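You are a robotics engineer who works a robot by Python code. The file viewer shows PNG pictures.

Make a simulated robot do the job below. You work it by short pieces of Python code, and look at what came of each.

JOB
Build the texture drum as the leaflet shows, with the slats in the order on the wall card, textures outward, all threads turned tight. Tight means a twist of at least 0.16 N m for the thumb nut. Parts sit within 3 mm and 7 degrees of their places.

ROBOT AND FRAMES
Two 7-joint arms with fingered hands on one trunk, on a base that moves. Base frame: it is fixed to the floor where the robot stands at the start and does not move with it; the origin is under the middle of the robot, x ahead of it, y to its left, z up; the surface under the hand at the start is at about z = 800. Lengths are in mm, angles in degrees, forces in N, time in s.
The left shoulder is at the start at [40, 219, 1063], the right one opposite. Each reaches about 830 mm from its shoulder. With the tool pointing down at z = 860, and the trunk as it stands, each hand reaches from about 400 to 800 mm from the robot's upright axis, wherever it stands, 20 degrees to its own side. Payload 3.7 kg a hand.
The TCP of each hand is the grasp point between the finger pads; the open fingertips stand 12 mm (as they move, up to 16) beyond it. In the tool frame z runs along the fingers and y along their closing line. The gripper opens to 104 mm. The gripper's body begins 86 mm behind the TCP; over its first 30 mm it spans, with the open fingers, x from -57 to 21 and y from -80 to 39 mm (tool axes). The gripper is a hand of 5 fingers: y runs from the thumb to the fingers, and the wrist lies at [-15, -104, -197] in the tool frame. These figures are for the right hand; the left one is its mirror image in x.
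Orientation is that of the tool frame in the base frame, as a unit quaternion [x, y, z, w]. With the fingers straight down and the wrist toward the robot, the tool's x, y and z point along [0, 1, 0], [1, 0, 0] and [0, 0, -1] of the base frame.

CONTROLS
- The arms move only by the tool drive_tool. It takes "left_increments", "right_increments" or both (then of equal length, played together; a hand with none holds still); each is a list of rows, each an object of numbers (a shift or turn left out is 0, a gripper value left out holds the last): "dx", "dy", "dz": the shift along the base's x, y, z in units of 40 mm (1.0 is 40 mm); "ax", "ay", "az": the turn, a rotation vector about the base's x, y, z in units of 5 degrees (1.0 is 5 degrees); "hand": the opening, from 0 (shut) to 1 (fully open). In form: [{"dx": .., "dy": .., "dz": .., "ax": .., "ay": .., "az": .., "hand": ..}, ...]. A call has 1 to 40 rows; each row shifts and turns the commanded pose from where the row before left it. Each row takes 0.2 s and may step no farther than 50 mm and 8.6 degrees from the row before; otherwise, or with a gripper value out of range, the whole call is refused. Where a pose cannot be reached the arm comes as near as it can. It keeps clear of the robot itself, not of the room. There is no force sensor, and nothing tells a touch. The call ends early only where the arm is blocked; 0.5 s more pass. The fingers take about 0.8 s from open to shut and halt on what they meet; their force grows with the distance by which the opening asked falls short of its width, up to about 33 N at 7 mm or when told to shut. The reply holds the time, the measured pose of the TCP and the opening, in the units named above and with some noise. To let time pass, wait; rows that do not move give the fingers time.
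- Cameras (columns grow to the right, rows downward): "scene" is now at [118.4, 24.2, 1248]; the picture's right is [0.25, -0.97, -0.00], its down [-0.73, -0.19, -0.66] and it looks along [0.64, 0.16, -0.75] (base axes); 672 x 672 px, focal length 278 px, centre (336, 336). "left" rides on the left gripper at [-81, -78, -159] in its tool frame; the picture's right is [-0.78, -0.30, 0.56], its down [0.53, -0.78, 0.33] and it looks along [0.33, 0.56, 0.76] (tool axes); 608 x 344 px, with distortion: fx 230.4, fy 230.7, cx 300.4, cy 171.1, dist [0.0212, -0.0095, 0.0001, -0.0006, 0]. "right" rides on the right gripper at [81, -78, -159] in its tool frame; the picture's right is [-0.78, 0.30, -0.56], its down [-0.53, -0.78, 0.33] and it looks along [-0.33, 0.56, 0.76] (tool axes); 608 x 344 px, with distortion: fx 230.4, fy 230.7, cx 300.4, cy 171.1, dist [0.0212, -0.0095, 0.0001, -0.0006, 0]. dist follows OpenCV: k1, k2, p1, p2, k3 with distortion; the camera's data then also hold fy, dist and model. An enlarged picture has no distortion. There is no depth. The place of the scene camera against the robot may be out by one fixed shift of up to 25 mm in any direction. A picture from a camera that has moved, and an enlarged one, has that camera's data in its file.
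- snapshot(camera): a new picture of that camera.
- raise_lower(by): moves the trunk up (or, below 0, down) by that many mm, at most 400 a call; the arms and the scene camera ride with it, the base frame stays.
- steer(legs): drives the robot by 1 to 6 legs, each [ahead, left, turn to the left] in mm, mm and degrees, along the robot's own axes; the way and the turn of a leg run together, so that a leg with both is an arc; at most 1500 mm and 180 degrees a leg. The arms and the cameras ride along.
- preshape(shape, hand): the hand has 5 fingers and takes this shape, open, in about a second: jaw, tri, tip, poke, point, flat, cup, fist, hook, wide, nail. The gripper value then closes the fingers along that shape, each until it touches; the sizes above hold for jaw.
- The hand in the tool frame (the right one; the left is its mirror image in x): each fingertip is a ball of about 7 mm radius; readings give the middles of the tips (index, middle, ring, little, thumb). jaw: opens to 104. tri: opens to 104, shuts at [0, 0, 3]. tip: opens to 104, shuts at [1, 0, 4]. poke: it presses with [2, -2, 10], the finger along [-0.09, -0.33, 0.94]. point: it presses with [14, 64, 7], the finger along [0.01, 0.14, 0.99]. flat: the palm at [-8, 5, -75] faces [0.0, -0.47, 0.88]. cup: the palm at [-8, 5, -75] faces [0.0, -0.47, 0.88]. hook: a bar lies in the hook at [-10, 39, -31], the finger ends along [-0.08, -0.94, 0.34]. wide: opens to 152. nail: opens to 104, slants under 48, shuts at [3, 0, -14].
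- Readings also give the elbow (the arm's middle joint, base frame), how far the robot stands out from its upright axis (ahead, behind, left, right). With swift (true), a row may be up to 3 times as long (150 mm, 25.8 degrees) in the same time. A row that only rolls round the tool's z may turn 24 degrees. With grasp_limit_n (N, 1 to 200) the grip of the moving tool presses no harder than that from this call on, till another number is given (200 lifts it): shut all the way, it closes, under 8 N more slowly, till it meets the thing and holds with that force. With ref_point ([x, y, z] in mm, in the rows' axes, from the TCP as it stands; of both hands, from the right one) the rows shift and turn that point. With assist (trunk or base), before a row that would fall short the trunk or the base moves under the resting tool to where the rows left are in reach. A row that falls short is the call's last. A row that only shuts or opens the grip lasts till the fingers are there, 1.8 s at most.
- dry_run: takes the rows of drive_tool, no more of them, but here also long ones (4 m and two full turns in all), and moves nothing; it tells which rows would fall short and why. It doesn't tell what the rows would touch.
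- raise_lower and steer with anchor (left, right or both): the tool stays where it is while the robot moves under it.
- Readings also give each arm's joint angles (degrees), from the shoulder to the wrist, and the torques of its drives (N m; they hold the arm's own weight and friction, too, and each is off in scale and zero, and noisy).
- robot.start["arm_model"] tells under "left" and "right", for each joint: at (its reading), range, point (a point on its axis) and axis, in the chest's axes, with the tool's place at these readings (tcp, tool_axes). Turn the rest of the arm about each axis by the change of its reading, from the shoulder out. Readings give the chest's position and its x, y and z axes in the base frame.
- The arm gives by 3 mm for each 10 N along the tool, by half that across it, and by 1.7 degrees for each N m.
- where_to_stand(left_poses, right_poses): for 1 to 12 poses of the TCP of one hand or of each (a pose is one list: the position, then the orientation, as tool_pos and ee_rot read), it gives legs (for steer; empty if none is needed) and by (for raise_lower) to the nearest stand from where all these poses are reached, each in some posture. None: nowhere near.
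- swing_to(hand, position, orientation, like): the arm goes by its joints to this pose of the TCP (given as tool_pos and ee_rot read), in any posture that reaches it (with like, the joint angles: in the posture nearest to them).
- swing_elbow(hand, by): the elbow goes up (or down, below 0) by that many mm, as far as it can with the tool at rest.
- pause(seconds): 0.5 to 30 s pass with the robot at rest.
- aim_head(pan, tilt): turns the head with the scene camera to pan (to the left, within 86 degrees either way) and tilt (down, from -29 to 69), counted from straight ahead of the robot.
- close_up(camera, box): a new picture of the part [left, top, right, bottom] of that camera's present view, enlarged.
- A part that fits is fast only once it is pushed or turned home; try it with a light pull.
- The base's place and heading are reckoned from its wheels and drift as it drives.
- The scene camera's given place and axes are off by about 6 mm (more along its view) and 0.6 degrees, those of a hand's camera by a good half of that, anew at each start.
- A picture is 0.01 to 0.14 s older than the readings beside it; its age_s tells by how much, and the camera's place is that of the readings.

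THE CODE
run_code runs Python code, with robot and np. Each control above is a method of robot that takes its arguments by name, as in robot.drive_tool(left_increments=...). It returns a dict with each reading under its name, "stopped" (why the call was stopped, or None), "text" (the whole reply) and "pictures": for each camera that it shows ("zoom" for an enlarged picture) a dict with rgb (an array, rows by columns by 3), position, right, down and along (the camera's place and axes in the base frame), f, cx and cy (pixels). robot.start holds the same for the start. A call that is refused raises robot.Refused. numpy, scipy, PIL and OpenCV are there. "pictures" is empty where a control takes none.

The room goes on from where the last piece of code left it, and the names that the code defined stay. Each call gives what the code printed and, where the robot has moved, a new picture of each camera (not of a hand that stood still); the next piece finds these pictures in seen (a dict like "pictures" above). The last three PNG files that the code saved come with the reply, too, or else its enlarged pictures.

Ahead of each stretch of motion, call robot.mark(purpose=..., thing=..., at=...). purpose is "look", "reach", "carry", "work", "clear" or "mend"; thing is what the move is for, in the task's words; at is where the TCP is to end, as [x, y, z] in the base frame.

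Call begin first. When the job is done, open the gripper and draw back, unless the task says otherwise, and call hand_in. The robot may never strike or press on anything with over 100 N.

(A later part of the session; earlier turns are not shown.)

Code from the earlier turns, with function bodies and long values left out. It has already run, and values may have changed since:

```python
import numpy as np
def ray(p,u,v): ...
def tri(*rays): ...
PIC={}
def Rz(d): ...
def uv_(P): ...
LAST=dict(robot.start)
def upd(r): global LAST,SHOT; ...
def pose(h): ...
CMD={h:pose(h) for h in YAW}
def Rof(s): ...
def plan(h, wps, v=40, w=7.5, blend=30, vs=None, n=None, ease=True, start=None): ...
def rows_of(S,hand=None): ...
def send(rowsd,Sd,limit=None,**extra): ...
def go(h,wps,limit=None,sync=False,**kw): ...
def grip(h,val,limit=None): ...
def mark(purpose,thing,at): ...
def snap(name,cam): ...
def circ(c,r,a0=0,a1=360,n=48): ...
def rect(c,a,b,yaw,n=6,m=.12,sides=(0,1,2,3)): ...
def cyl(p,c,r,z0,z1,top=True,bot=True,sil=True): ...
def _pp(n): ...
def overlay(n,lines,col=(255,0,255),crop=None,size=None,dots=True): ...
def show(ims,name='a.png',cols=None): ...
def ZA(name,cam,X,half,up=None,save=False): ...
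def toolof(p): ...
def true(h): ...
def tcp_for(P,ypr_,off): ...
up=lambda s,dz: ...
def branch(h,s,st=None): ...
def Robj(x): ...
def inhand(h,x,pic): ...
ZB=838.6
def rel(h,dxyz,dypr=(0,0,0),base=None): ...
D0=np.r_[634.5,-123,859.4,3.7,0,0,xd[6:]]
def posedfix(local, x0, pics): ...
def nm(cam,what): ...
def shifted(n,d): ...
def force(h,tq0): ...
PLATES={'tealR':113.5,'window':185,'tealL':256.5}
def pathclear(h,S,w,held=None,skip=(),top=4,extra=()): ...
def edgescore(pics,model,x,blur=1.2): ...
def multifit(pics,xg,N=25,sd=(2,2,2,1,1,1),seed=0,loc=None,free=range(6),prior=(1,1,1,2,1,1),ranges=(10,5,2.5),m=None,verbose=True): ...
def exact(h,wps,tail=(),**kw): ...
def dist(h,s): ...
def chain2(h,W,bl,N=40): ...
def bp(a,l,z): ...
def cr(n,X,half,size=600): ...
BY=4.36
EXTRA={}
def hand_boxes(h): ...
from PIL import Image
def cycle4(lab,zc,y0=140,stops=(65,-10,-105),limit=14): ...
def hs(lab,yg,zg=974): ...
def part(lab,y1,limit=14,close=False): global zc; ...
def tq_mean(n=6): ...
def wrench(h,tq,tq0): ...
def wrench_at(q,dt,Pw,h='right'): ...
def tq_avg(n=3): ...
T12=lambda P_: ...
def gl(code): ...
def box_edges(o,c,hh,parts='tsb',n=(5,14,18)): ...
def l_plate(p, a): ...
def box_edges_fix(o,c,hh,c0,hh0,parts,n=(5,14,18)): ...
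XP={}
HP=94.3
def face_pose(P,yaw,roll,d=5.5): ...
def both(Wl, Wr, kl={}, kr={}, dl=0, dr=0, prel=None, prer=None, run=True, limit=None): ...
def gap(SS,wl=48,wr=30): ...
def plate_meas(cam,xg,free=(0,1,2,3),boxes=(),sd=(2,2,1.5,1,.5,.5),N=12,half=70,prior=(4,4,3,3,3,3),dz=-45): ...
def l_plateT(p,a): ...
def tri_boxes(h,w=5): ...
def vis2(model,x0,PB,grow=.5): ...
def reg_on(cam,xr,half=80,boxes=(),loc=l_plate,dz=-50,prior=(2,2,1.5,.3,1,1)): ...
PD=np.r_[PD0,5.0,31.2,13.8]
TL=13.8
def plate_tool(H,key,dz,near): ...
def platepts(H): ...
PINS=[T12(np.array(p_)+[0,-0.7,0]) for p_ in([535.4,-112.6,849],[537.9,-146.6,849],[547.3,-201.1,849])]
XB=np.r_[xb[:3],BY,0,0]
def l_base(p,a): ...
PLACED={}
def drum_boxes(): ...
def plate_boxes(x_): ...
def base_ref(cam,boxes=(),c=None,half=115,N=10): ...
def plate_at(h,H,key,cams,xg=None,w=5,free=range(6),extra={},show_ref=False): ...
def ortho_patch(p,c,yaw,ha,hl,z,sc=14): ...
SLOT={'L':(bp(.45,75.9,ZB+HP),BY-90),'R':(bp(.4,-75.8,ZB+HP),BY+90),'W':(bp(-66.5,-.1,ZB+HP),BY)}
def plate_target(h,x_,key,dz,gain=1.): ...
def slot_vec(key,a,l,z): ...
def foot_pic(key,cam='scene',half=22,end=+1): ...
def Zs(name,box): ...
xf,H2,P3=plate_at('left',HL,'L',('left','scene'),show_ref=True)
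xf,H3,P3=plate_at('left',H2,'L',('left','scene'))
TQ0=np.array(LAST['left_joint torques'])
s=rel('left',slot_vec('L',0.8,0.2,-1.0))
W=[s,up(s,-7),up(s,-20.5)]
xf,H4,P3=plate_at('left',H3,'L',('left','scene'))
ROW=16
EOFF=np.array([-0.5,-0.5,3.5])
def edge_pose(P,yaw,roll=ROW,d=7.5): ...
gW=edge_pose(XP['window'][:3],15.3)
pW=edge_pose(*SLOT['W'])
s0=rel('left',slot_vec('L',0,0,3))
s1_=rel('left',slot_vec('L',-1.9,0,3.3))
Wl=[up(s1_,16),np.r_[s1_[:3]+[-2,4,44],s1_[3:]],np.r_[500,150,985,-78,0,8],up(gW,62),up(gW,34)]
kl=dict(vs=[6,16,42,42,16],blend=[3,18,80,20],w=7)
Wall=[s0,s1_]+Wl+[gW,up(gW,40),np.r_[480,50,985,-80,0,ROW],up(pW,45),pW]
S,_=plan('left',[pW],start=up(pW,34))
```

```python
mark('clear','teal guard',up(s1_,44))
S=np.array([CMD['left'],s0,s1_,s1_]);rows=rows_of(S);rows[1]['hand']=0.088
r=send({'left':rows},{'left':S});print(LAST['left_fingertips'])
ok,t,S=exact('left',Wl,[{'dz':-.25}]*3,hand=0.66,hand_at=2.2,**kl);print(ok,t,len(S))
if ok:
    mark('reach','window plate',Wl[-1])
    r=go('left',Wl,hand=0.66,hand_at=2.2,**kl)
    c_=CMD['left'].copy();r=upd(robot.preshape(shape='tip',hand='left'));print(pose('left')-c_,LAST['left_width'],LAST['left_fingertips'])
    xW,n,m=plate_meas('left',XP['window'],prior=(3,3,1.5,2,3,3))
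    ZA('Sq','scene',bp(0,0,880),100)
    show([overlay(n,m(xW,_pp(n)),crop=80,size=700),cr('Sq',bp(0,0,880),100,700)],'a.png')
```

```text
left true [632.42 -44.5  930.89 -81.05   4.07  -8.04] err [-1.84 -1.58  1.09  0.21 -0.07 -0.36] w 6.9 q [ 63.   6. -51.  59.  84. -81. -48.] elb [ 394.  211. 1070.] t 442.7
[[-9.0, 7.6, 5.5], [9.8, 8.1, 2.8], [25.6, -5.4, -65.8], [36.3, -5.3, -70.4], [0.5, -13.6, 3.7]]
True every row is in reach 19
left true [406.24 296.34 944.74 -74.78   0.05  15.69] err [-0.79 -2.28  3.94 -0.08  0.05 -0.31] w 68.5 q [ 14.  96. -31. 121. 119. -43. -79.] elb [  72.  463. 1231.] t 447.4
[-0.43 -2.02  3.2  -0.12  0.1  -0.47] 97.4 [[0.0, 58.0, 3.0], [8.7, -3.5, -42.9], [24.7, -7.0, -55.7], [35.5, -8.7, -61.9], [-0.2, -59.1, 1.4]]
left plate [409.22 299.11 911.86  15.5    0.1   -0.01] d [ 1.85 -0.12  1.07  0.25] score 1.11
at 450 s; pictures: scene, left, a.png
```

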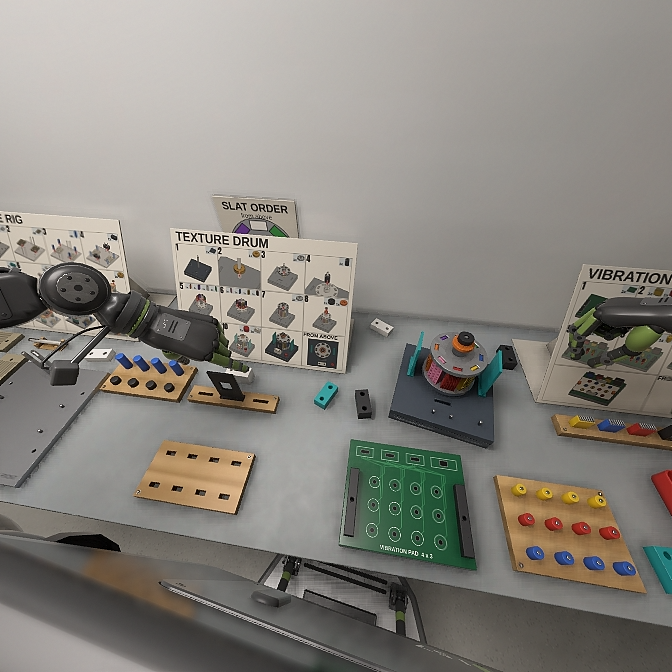

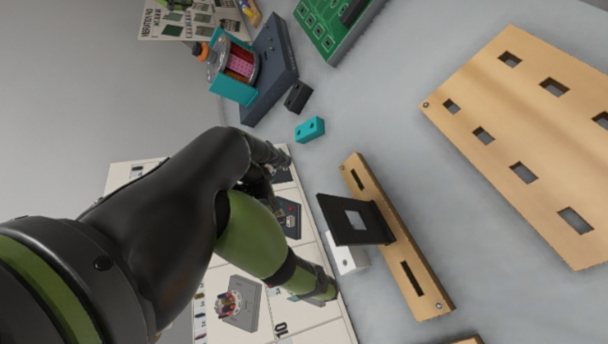

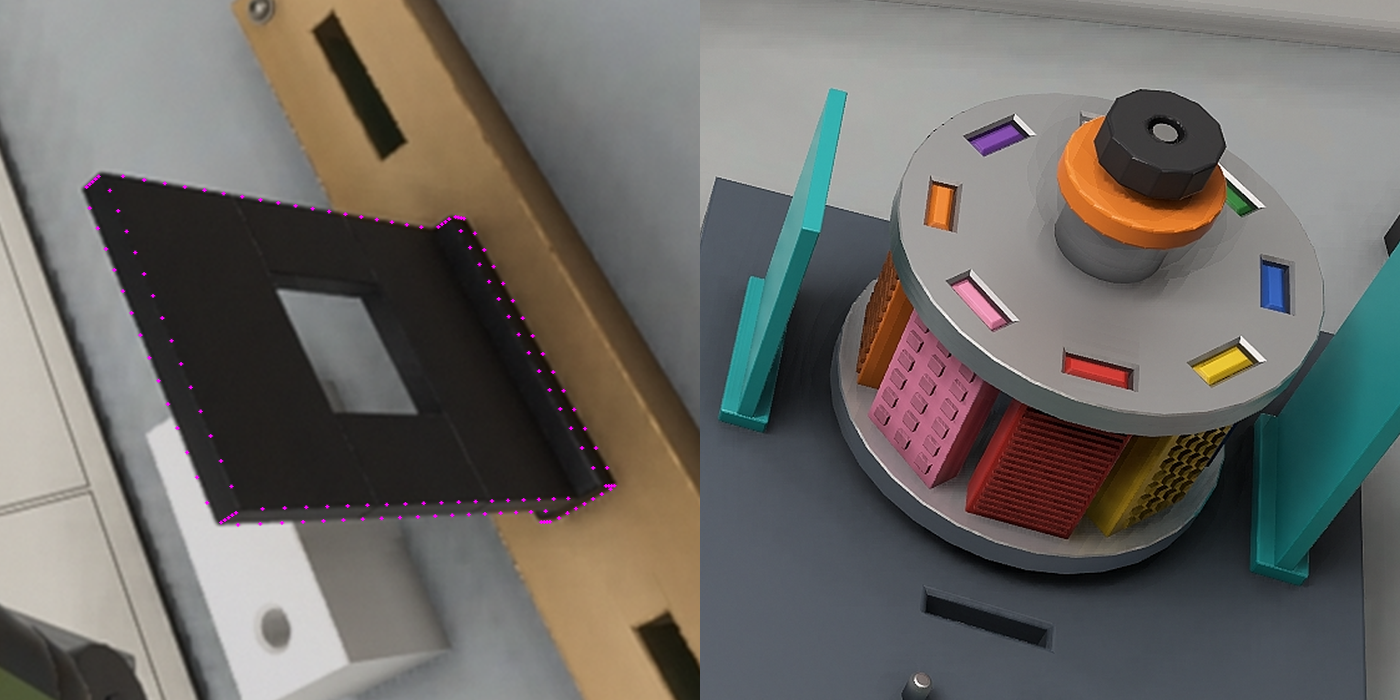

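```python
gW=edge_pose(xW[:3],15.4);e=true('left')-CMD['left']
ok,t,S=exact('left',[gW-e],v=9,hand=0.64);print(ok,t)
r=go('left',[gW-e],v=9,hand=0.64);print(LAST['left_fingertips'])
x1,n,m=plate_meas('left',XP['window'],prior=(3,3,1.5,2,3,3),boxes=hand_boxes('left')[:7])
H=inhand('left',x1,n);print('in hand',H[0].round(2),'want',(Rof(gW).T@(xW[:3]-gW[:3])).round(2))
sS=reg_on('scene',XP['window'])
t_,R_=toolof(PIC[n]);tips=t_+np.array(LAST['left_fingertips'])[[0,4]]@R_.T
def ball(c,p,r_=7.):
    d=c-p['position'];d/=np.linalg.norm(d);a=np.cross(d,[0,0,1.]);a/=np.linalg.norm(a);b=np.cross(d,a);th=np.linspace(0,2*np.pi,24);return c+r_*(np.outer(np.cos(th),a)+np.outer(np.sin(th),b))
ZA('Sq','scene',XP['window'][:3],50);ZA('Lq','left',x1[:3],50);pS=shifted('Sq',sS);d_=x1[:3]-XP['window'][:3]
print('tips in plate frame',((tips-x1[:3])@Robj(x1)).round(1))
show([overlay('Lq',[ball(c,_pp('Lq')) for c in tips]+rect(x1[:3],4.8,53.6,x1[3]),crop=60,size=800),overlay(pS,[ball(c-d_,_pp(pS)) for c in tips]+rect(XP['window'][:3],4.8,53.6,15.3),crop=60,size=800)],'a.png')
```

```text
True every row is in reach
left true [407.07 299.99 903.62 -74.79   0.    15.99] err [-2.77 -0.95 -0.34 -0.27  0.07 -0.34] w 68.6 q [ 11.  92. -33. 118. 115. -40. -81.] elb [  78.  461. 1206.] t 454.1
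[[-0.5, 40.3, 4.4], [8.8, -3.9, -47.2], [24.9, -7.2, -54.6], [35.5, -8.7, -61.9], [0.2, -41.2, 2.7]]
left plate [408.43 300.51 909.67  15.45   0.1   -0.01] d [ 1.06  1.28 -1.13  0.2 ] score 1.07
in hand [ 3.06 -0.14 -5.41] want [ 1.57 -0.5  -3.71]
scene shift [ 0.48  1.08 -1.55] 0.84
tips in plate frame [[ -0.9 -40.5 -10.3]
 [ -0.3  41.   -8.7]]
at 454 s; pictures: scene, left, a.png
```

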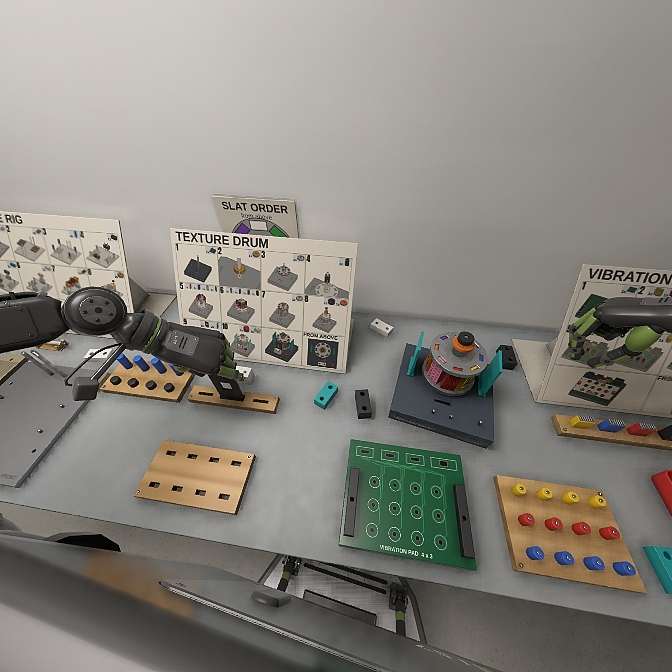

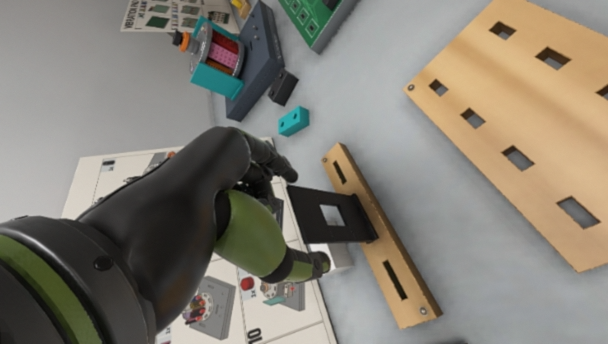

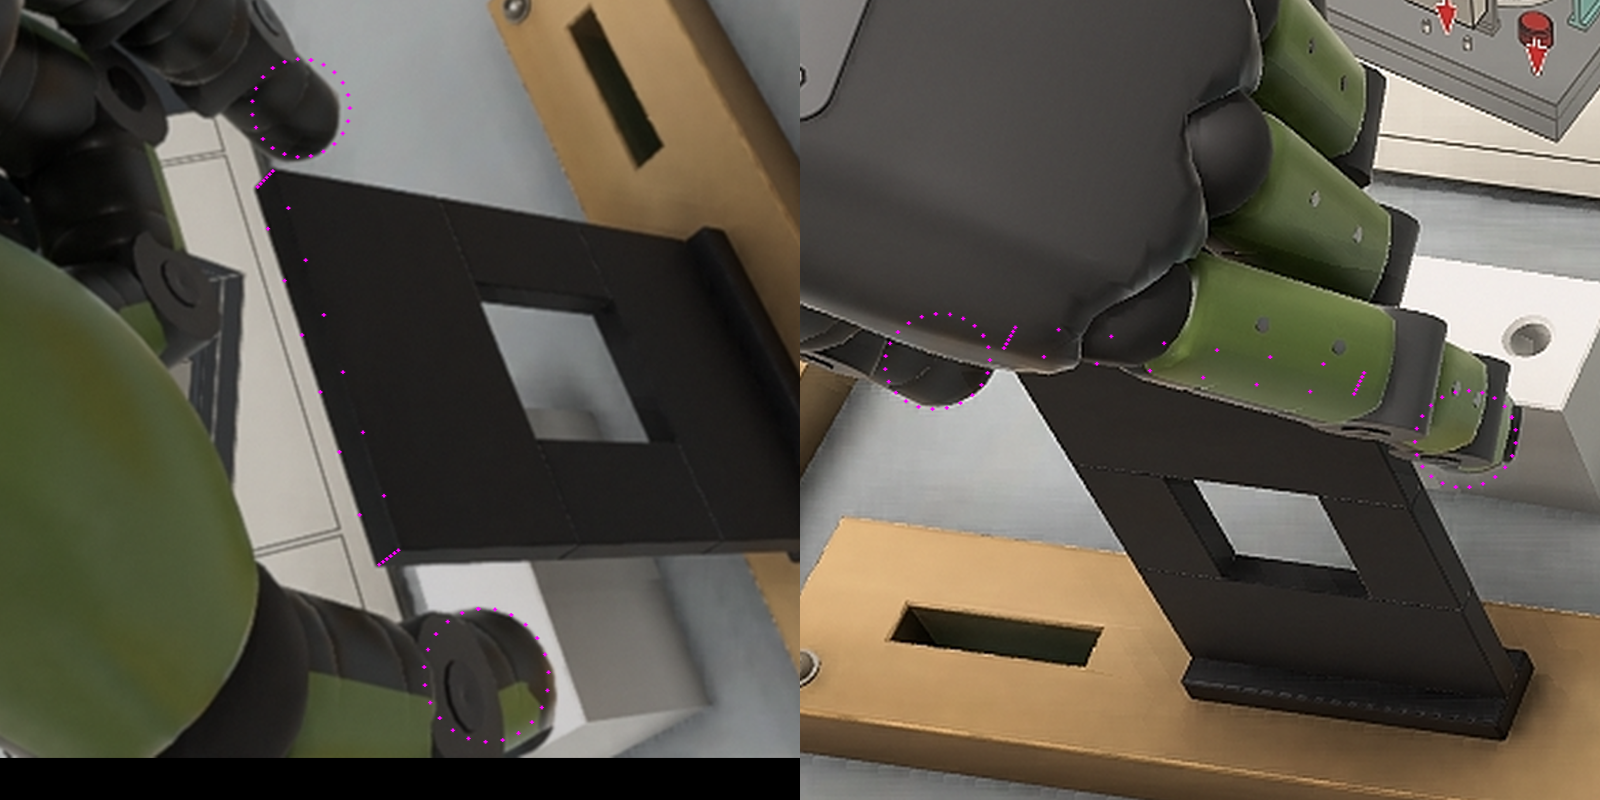

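```python
r=grip('left',0,10)
x1b,n,m=plate_meas('left',x1,prior=(2,2,1,2,2,2),boxes=hand_boxes('left')[:7],free=range(6),sd=(.7,.7,.5,.7,.5,.5))
t_,R_=toolof(PIC[n]);tips=t_+np.array(LAST['left_fingertips'])[[0,4]]@R_.T;tp=(tips-x1b[:3])@Robj(x1b);print(tp.round(1))
show([overlay(n,m(x1b,_pp(n)),crop=80,size=700)],'b.png')
if 48<LAST['left_width']<55 and np.abs(tp[:,0]).max()<2.6:
    TQ0=np.array(LAST['left_joint torques'])
    s=rel('left',[0,0,32]);mark('carry','window plate',s);W=[rel('left',[0,0,15]),s]
    r=go('left',W,v=12,vs=[5,12],blend=1)
    print(force('left',TQ0),LAST['left_fingertips'])
    xg=np.r_[x1b[:3]+[0,0,32],x1b[3:6],PD]
    x2,n,m=plate_meas('left',xg[:11],prior=(2,2,1,2,3,3),boxes=hand_boxes('left')[:7],free=range(6),sd=(1,1,1,1,1.5,1.5),N=20)
    HW=inhand('left',x2,n);print(HW)
    ZA('Sq','scene',xg[:3]-[0,0,70],60)
    show([overlay(n,m(x2,_pp(n)),crop=80,size=700),cr('Sq',xg[:3]-[0,0,70],60,700)],'a.png')
```

```text
left true [407.07 300.11 903.52 -74.75   0.03  15.97] err [-2.77 -0.83 -0.45 -0.23  0.1  -0.37] w 47.7 q [ 11.  92. -33. 118. 115. -40. -81.] elb [  78.  461. 1206.] t 455.8
[[-1.1, 31.1, 3.5], [9.1, -3.6, -52.5], [25.7, -8.1, -61.2], [36.0, -7.0, -67.0], [0.0, -32.6, 2.1]]
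left plate [408.19 302.07 909.93  15.82  -0.48  -0.36] d [-0.24  1.56  0.26  0.37] score 1.06
[[ -2.1 -32.6 -10.4]
 [ -0.7  31.1  -8.1]]
at 456 s; pictures: scene, left, b.png
```

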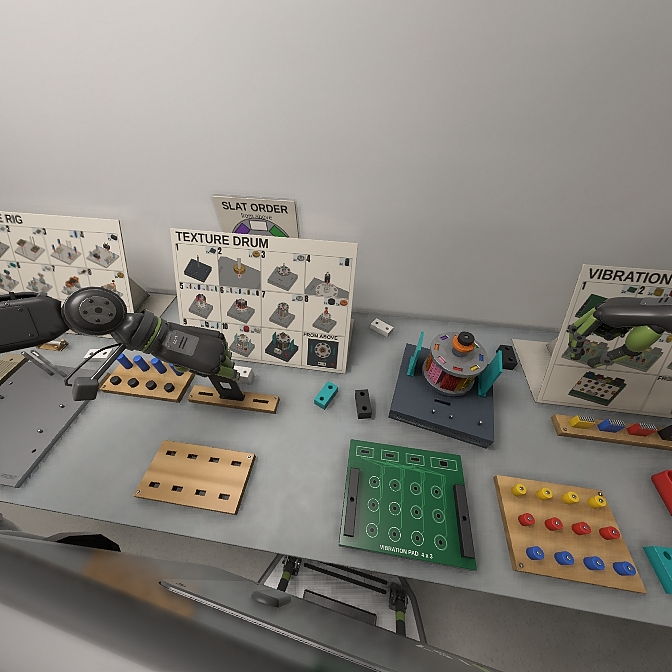

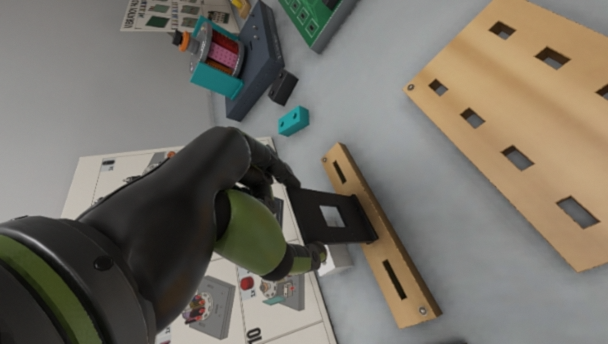

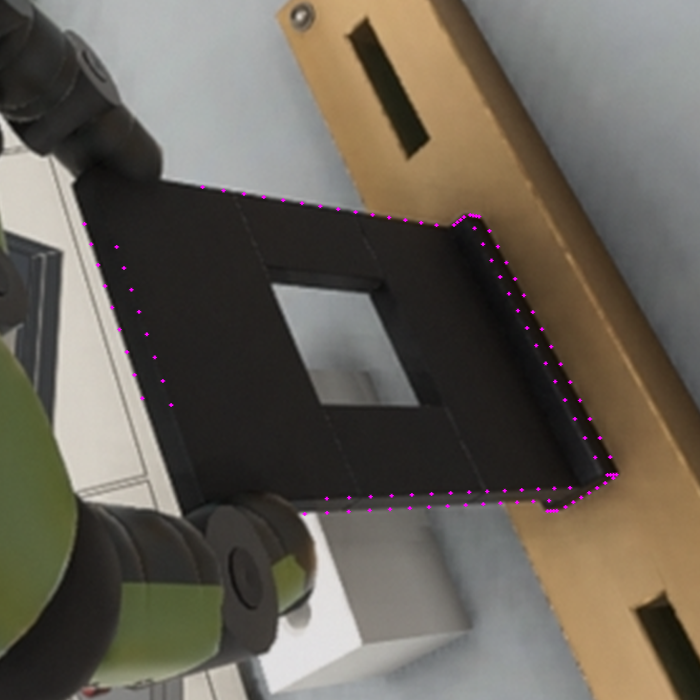

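```python
TQ0=np.array(LAST['left_joint torques'])
s=rel('left',[0,0,32]);mark('carry','window plate',s);W=[rel('left',[0,0,15]),s]
r=go('left',W,v=12,vs=[5,12],blend=1)
print(force('left',TQ0),LAST['left_fingertips'])
xg=np.r_[x1b[:3]+[0,0,32],x1b[3:6],PD]
x2,n,m=plate_meas('left',xg[:11],prior=(2,2,1,2,3,3),boxes=hand_boxes('left')[:7],free=range(6),sd=(1,1,1,1,1.5,1.5),N=24)
HW=inhand('left',x2,n);print(HW)
ZA('Sq','scene',xg[:3]-[0,0,70],60)
show([overlay(n,m(x2,_pp(n)),crop=80,size=700),cr('Sq',xg[:3]-[0,0,70],60,700)],'a.png')
```

```text
left true [407.51 298.66 936.36 -74.89   0.03  16.09] err [-2.32 -2.28  0.39 -0.37  0.09 -0.25] w 47.8 q [ 13.  96. -32. 120. 119. -42. -80.] elb [  74.  462. 1224.] t 457.2
[-1.98 -0.16  1.22] [[-1.1, 31.1, 3.5], [8.9, -3.0, -57.5], [25.0, -3.7, -65.8], [37.3, -5.3, -70.2], [0.0, -32.6, 2.1]]
left plate [408.38 300.34 942.63  15.15  -0.14  -0.27] d [ 0.19 -1.73  0.7  -0.67] score 0.98
(array([ 2.96, -1.39, -5.67]), array([[ 0.96, -0.  ,  0.27],
       [-0.  , -1.  , -0.  ],
       [ 0.27,  0.  , -0.96]]))
at 457 s; pictures: scene, left, a.png
```

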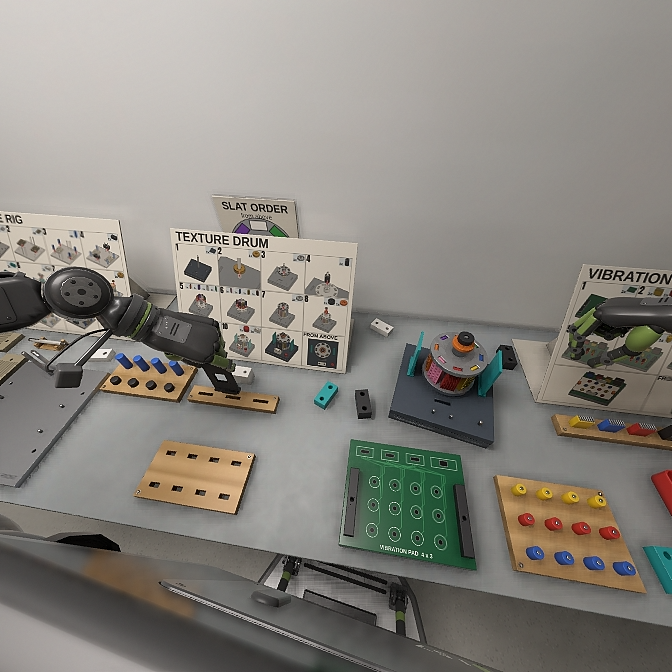

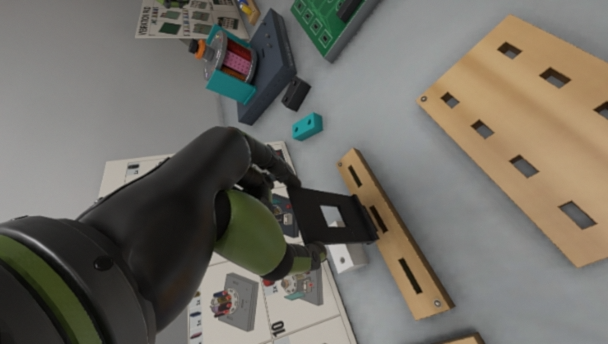

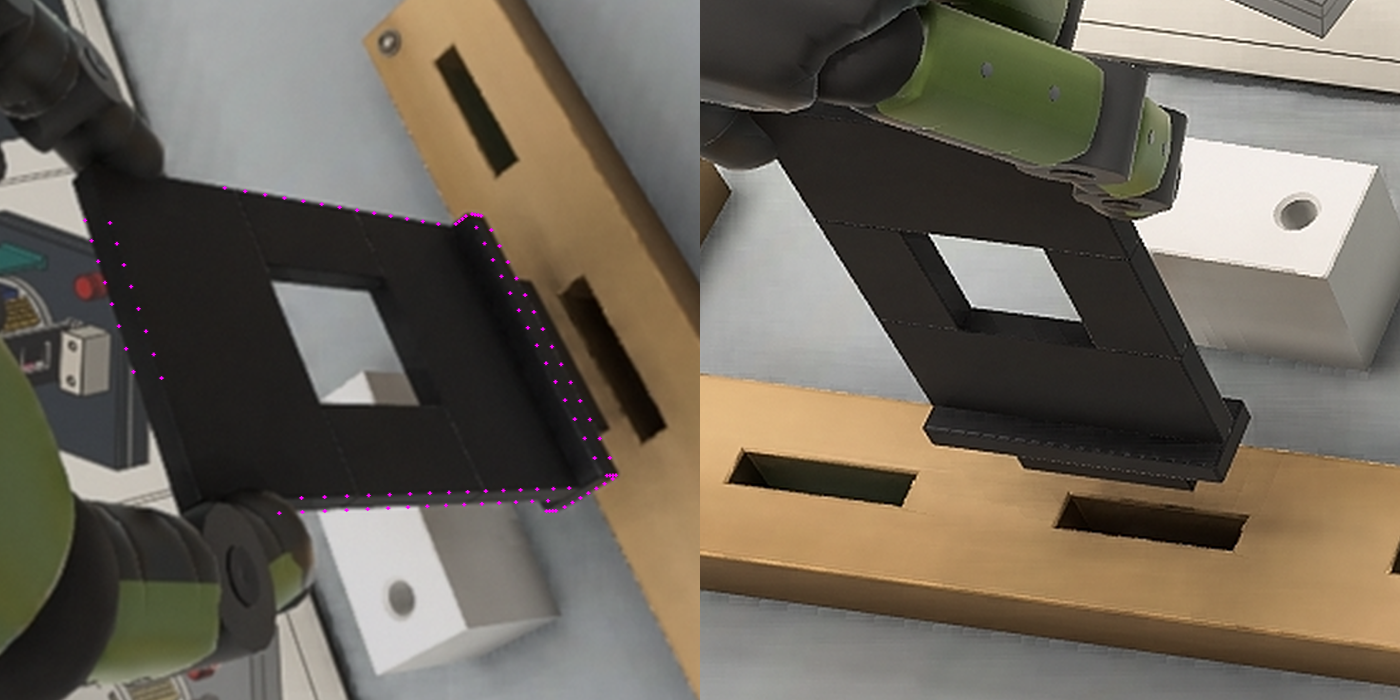

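```python
PLATES.pop('window',None)
hW=plate_tool(HW,'W',TL+11,-86);hW[:3]+=slot_vec('W',-3,0,0);print(hW)
ec=np.r_[-2.5,-1.5,0,0,0,0];c0=CMD['left'].copy()
Wl=[np.r_[c0[:3]+[12,-25,28],c0[3:]],np.r_[505,40,985,-82,hW[4:]],np.r_[hW[:3]+slot_vec('W',-12,22,22),hW[3:]]-ec,hW-ec]
kl=dict(blend=[20,80,18],vs=[20,38,32,12],w=7)
ok,t,S=exact('left',Wl,[{'dz':-.2}]*4,**kl);print(ok,t,len(S),min(dist('left',s_) for s_ in S))
print(pathclear('left',S,50,held=platepts(HW),top=8))
if ok:
    mark('carry','window plate',Wl[-1])
    r=go('left',Wl,**kl);print(LAST['left_fingertips'])
    xf,H2,P3=plate_at('left',HW,'W',('left','right','scene'),w=50,show_ref=True);print(H2[0])
```

```text
[ 564.12 -126.45  951.43  -85.68   -0.18   15.86]
True every row is in reach 19 309.66397695946523
[(-1.0, 'top1', 99, 18.0), (10.7, 'disc', 99, 18.0), (11.2, 'base', 99, 18.0), (11.8, 'red', 99, 18.0), (14.4, 'top0', 99, 18.0), (16.3, 'pink', 99, 18.0), (16.4, 'yellow', 99, 18.0), (16.7, 'pins', 99, 16.7)]
left true [ 563.35 -125.67  951.46  -85.75   -0.31   15.88] err [-3.27 -0.72  0.03 -0.07 -0.13  0.02] w 47.8 q [ 57.   6. -60.  95.  58. -75. -28.] elb [ 379.  213. 1038.] t 461.4
[[-1.1, 31.1, 3.5], [8.9, -3.0, -57.5], [25.0, -3.7, -65.8], [37.3, -5.3, -70.2], [0.0, -32.6, 2.1]]
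left off [0.43 0.95 1.7 ] yaw 0.08 score 0.94
right off [ 1.95 -0.3   0.86] yaw 0.01 score 1.16
scene off [0.15 0.49 0.55] yaw 0.09 score 1.06
pred tip-slot (across,along,up) [-4.18  0.15  9.33] top [-4.21 -0.09 23.13] yaw -0.07 lean [-0.02 -0.13]
fit  tip-slot (across,along,up) [-4.19  0.6   9.91] top [-4.26 -0.13 23.7 ] yaw 0.03 lean [-0.04 -0.38]
score 0.95
[ 3.08 -1.36 -6.24]
at 461 s; pictures: scene, left
```

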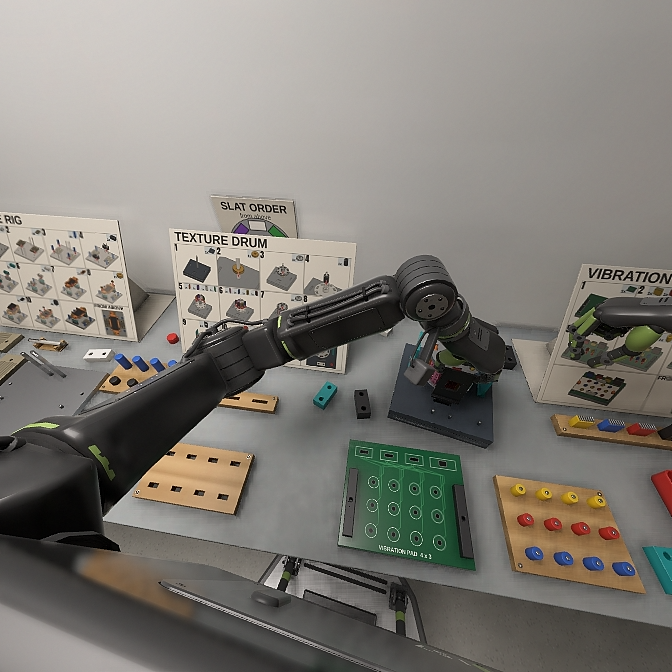

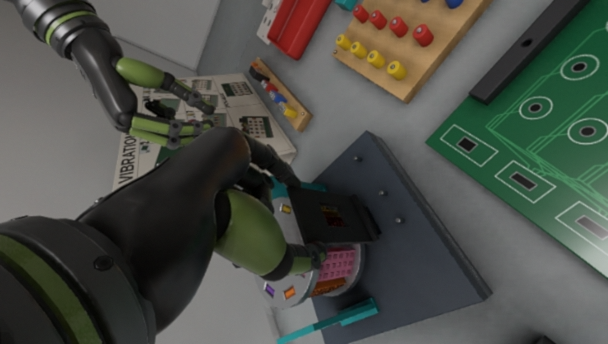

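```python
_show0=show
def show(ims,name='a.png',cols=None):
    _show0(ims,name,cols);im=Image.open(name)
    if max(im.size)>1900: f_=1900/max(im.size);im.resize((int(im.size[0]*f_),int(im.size[1]*f_)),Image.LANCZOS).save(name)
s=plate_target('left',xf,'W',TL+3.0,.5);s[:3]+=slot_vec('W',-0.3,0,0);print(s-CMD['left'])
mark('carry','window plate',s)
r=go('left',[s],v=4,w=1.5)
xf,H3,P3=plate_at('left',H2,'W',('left','right','scene'),w=50);print(H3[0],LAST['left_fingertips'])
```

```text
[ 3.93  0.04 -6.91 -0.02  0.19 -0.02]
left true [ 568.46 -126.7   944.53  -85.73   -0.41   15.84] err [-2.09 -1.79  0.01 -0.04 -0.42 -0.01] w 47.8 q [ 56.   6. -60.  94.  57. -74. -29.] elb [ 376.  209. 1035.] t 462.2
left off [1.46 0.19 2.05] yaw 0.08 score 0.92
right off [ 1.95 -0.36  0.95] yaw 0.01 score 1.16
scene off [0.15 0.39 0.51] yaw 0.12 score 1.06
pred tip-slot (across,along,up) [-0.21  0.2   2.64] top [-0.2  -0.72 16.43] yaw 0.05 lean [ 0.01 -0.49]
fit  tip-slot (across,along,up) [0.07 0.2  2.57] top [-0.31 -0.58 16.36] yaw 0.0 lean [-0.2  -0.41]
score 0.91
[ 2.95 -1.5  -6.2 ] [[-1.1, 31.1, 3.5], [8.9, -3.0, -57.5], [25.0, -3.7, -65.8], [37.3, -5.3, -70.2], [0.0, -32.6, 2.1]]
at 462 s; pictures: scene, left, a.png
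```

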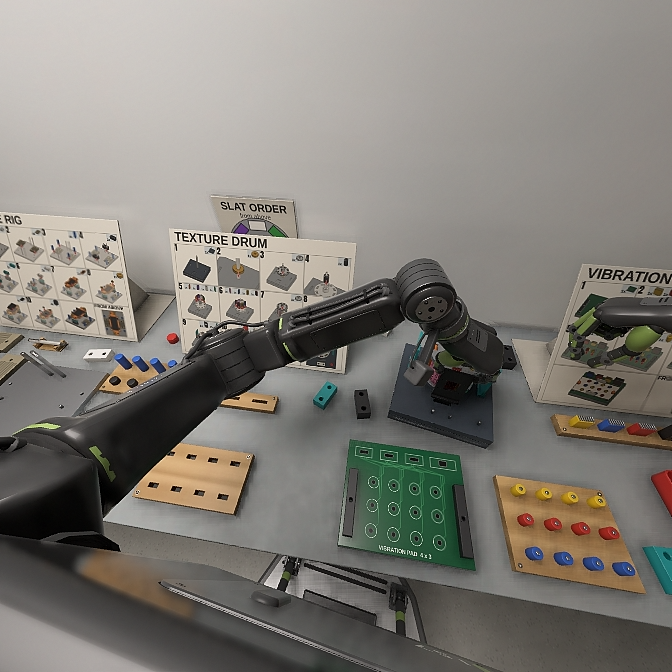

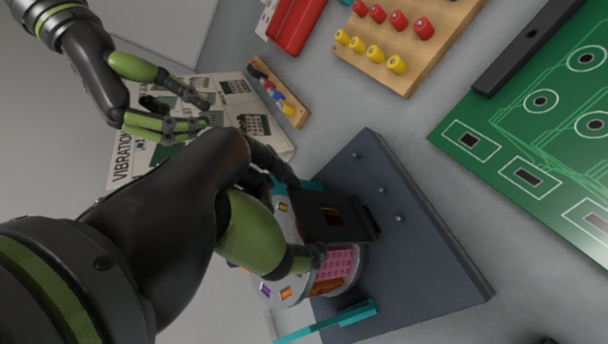

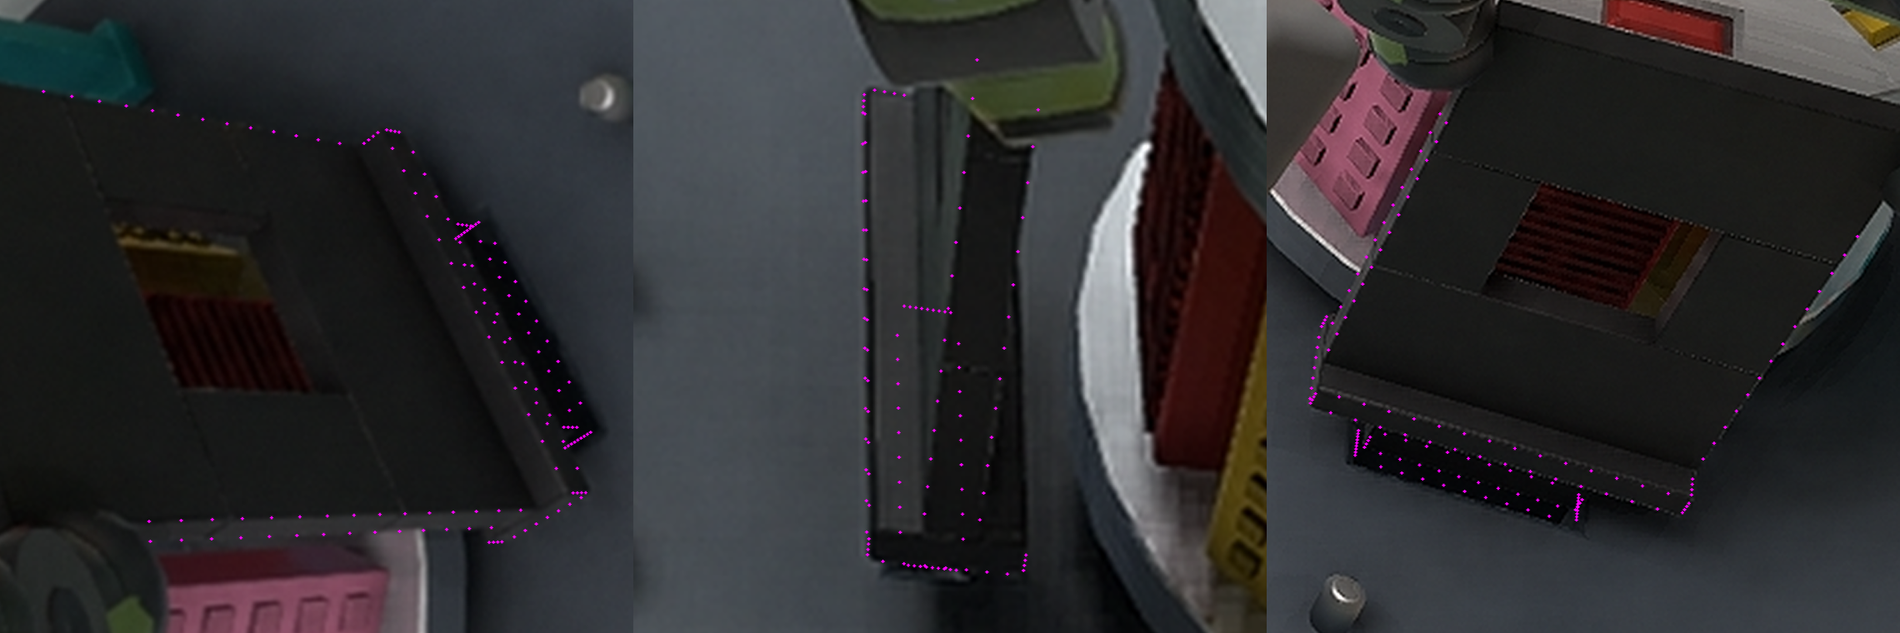

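```python
TQ0=np.array(LAST['left_joint torques'])
s=CMD['left'].copy();W=[up(s,-8),rel('left',slot_vec('W',0,0.3,-20))]
mark('work','window plate',W[-1])
r=go('left',W,v=4,vs=[3,4],blend=0.3)
print('F',force('left',TQ0),LAST['left_fingertips'])
xf,H4,P3=plate_at('left',H3,'W',('left','right','scene'),w=50);print(H4[0])
```

```text
left true [ 568.66 -127.1   926.26  -85.64   -0.07   15.64] err [-1.86 -2.49  1.73  0.05 -0.09 -0.21] w 47.7 q [ 55.   6. -61.  93.  57. -72. -30.] elb [ 369.  211. 1027.] t 463.8
F [-0.39  2.35  5.64] [[-1.1, 31.1, 3.5], [8.9, -3.0, -57.5], [25.0, -3.7, -65.8], [37.3, -5.3, -70.2], [0.9, -32.6, 2.0]]
left off [-3.96 -0.55  1.12] yaw 0.1 score 0.95
right off [ 2.03 -0.23  0.86] yaw 0.05 score 1.15
scene off [0.07 0.33 0.43] yaw 0.09 score 1.08
pred tip-slot (across,along,up) [  5.34  -0.49 -14.8 ] top [ 5.35 -0.63 -1.  ] yaw 0.1 lean [ 0.   -0.08]
fit  tip-slot (across,along,up) [  4.05   0.15 -12.24] top [ 5.7  -0.4   1.55] yaw 0.15 lean [ 0.87 -0.29]
score 0.73
[ 3.97 -1.73 -8.56]
at 464 s; pictures: scene, left, a.png
```

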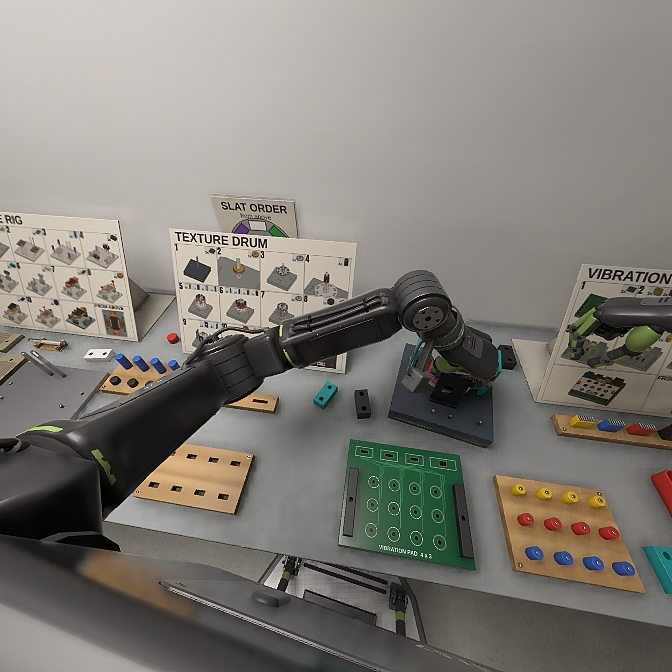

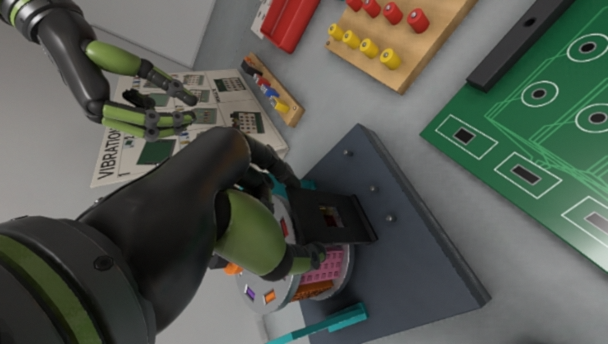

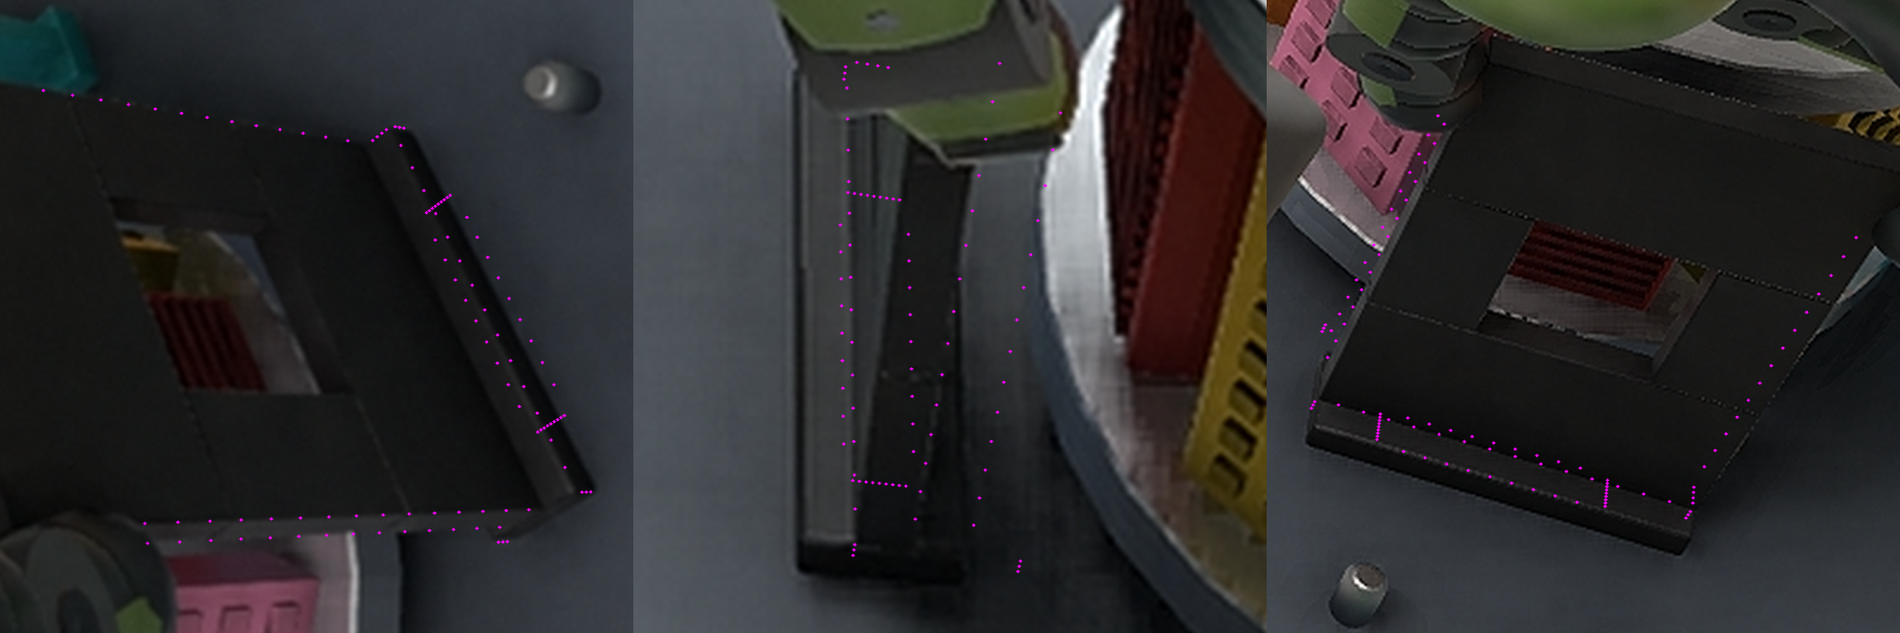

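```python
def plate_check(key,cams=('right','scene'),boxes=(),name='a.png',refs=None):
    P,yw=SLOT[key];xg=np.r_[P,yw,0,0,PD];own=PLACED.pop(key,None);P3=[]
    for c in cams:
        sh_=(refs[c] if refs else base_ref(c,list(boxes)+plate_boxes(xg))[0][:3]-XB[:3]);n=nm(c,'pl');ZA(n,c,P+sh_-[0,0,50],72);P3.append(shifted(n,sh_))
    m=vis2(posedfix(l_plate,xg,P3),xg,[(p_,list(boxes)+drum_boxes()) for p_ in P3])
    if own is not None:PLACED[key]=own
    xf=multifit(P3,xg,N=16,sd=(.8,.8,.8,.8,.6,.6),m=m,prior=(1.5,1.5,1.2,2,2,2),ranges=(10,5,2.5),verbose=False);Ry=Rz(yw)
    print(key,'top (across,along,up)',(Ry.T@(xf[:3]-P)).round(2),'foot',(Ry.T@(xf[:3]+Robj(xf)@[0,0,-HP]-P+[0,0,HP])).round(2),'yaw',round(xf[3]-yw,2),'lean',np.degrees((Ry.T@Robj(xf)[:,2])[:2]).round(2),'score',round(edgescore(P3,m,xf),2))
    ims=[overlay(p_,m(xf,_pp(p_)),crop=30,size=700) for p_ in P3]
    if name:show(ims,name)
    return xf,ims
t_,R_=toolof(snap('tmp','left'));HBx=hand_boxes('left')+[(t_+R_@[15,-30,-110],[85,110,110],R_)]
xf,_i=plate_check('W',boxes=HBx)
```

```text
right off [ 2.03 -0.23  0.86] yaw 0.05 score 1.15
scene off [0.08 0.33 0.42] yaw 0.09 score 1.08
W top (across,along,up) [ 0.12 -0.51  0.33] foot [-0.1  -0.38  0.34] yaw -0.2 lean [ 0.14 -0.08] score 1.06
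at 464 s; pictures: a.png
```

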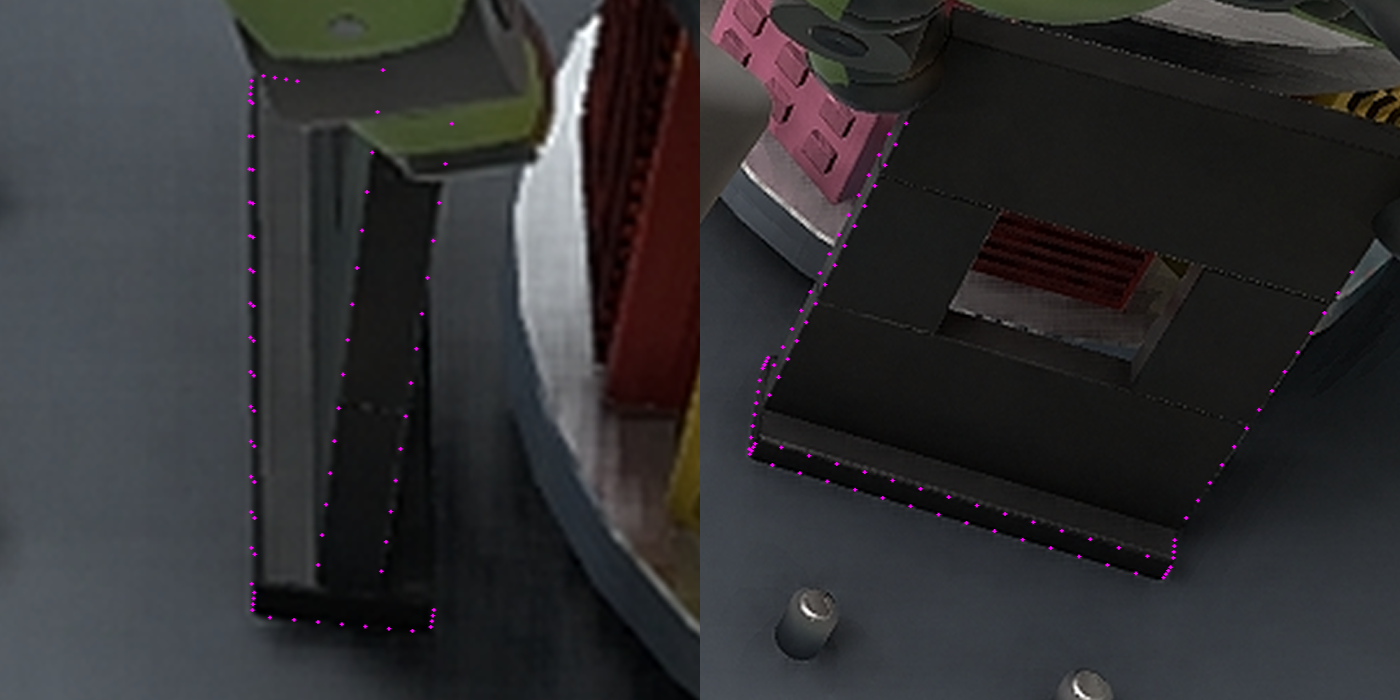

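```python
BD0=np.array([22.,55,30,17,4.4])
def l_block(p,a):
    # origin: top centre; x: across, y: along. a: width, length, height, half hole distance, mouth radius
    return box_edges_fix(p['position'],[0,0,-a[2]/2],np.array(a[:3])/2,[0,0,-BD0[2]/2],np.array(BD0[:3])/2,'tsb',n=(8,16,9))+[circ([0,s_*a[3],0],a[4],n=20) for s_ in(1,-1)]
pa=_pp('lf_a');pb=_pp('Lpl1')
h1=tri(ray(pa,610,860),ray(pb,544,594))[0];h2=tri(ray(pa,776,886),ray(pb,610,537))[0];print(h1,h2,np.linalg.norm(h1-h2))
yw=np.degrees(np.arctan2(*(h1-h2)[[1,0]]))-90
xg=np.r_[(h1+h2)/2,yw,0,0,BD0];pics=['lf_a','Lpl1','Lblk1']
Bx=plate_boxes(XP['window'])
m=vis2(posedfix(l_block,xg,pics),xg,[('lf_a',Bx),('Lpl1',[]),('Lblk1',[])])
XBk=multifit(pics,xg,N=16,sd=(1,1,1,1,0,0),free=[0,1,2,3,6,7,8,9,10],m=m,prior=(3,3,3,3,1,1,3,3,3,1,1),ranges=(16,8,2.5));print(XBk.round(2),uv_(XBk[:3]))
show([overlay(n_,m(XBk,_pp(n_)),crop=30,size=600) for n_ in pics],'a.png')
# pins
def l_pin(p,a):
    return [circ([0,0,0],a[2],n=16)]+cyl(p,(0,0),a[0],-a[1],-1.2,top=False)
shs={c:base_ref(c,HBx+plate_boxes(xf))[0][:3]-XB[:3] for c in('right','scene')};ims=[];PINX=[]
for k,P in enumerate(PINS):
    P3=[]
    for c in('right','scene'):
        n=nm(c,'pin');ZA(n,c,P+shs[c],20);P3.append(shifted(n,shs[c]))
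    xg=np.r_[P,0,0,0,3.1,10.5,2.2];m=posedfix(l_pin,xg,P3)
    xp=multifit(P3,xg,N=12,sd=(.8,.8,.6,0,0,0),free=[0,1,2,6,7,8],m=m,prior=(2,2,1,1,1,1,.5,1,.5),ranges=(12,6,2.5),verbose=False);PINX.append(xp)
    print(k,xp[[0,1,2,6,7,8]].round(2),(Rz(BY).T@(xp[:3]-[*D0[:2],ZB])).round(2));ims+=[overlay(p_,m(xp,_pp(p_)),crop=25,size=400) for p_ in P3]
show(ims,'b.png',2)
```

```text
[458.21 337.34 833.68] [466.52 304.6  833.17] 33.78705496748172
0.984 [462.14 319.99 834.08  13.89   0.     0.  ]
0.981 [462.14 319.98 834.1   13.88   0.     0.  ]
0.979 [462.14 319.99 834.08  13.89   0.     0.  ]
[462.14 319.99 834.08  13.89   0.     0.    25.99  56.02  32.99  16.97   3.31] [529.54 188.56 834.08]
right off [ 2.04 -0.22  0.85] yaw 0.05 score 1.16
scene off [0.07 0.34 0.44] yaw 0.1 score 1.08
0 [ 536.08 -110.25  848.64    2.99    9.93    1.97] [-97.52  16.81  10.04]
1 [ 538.64 -144.17  848.44    2.98    9.9     2.01] [-97.55 -17.2    9.84]
2 [ 547.84 -198.7   849.88    2.96   11.39    1.98] [-92.53 -72.27  11.28]
at 464 s; pictures: a.png, b.png
```

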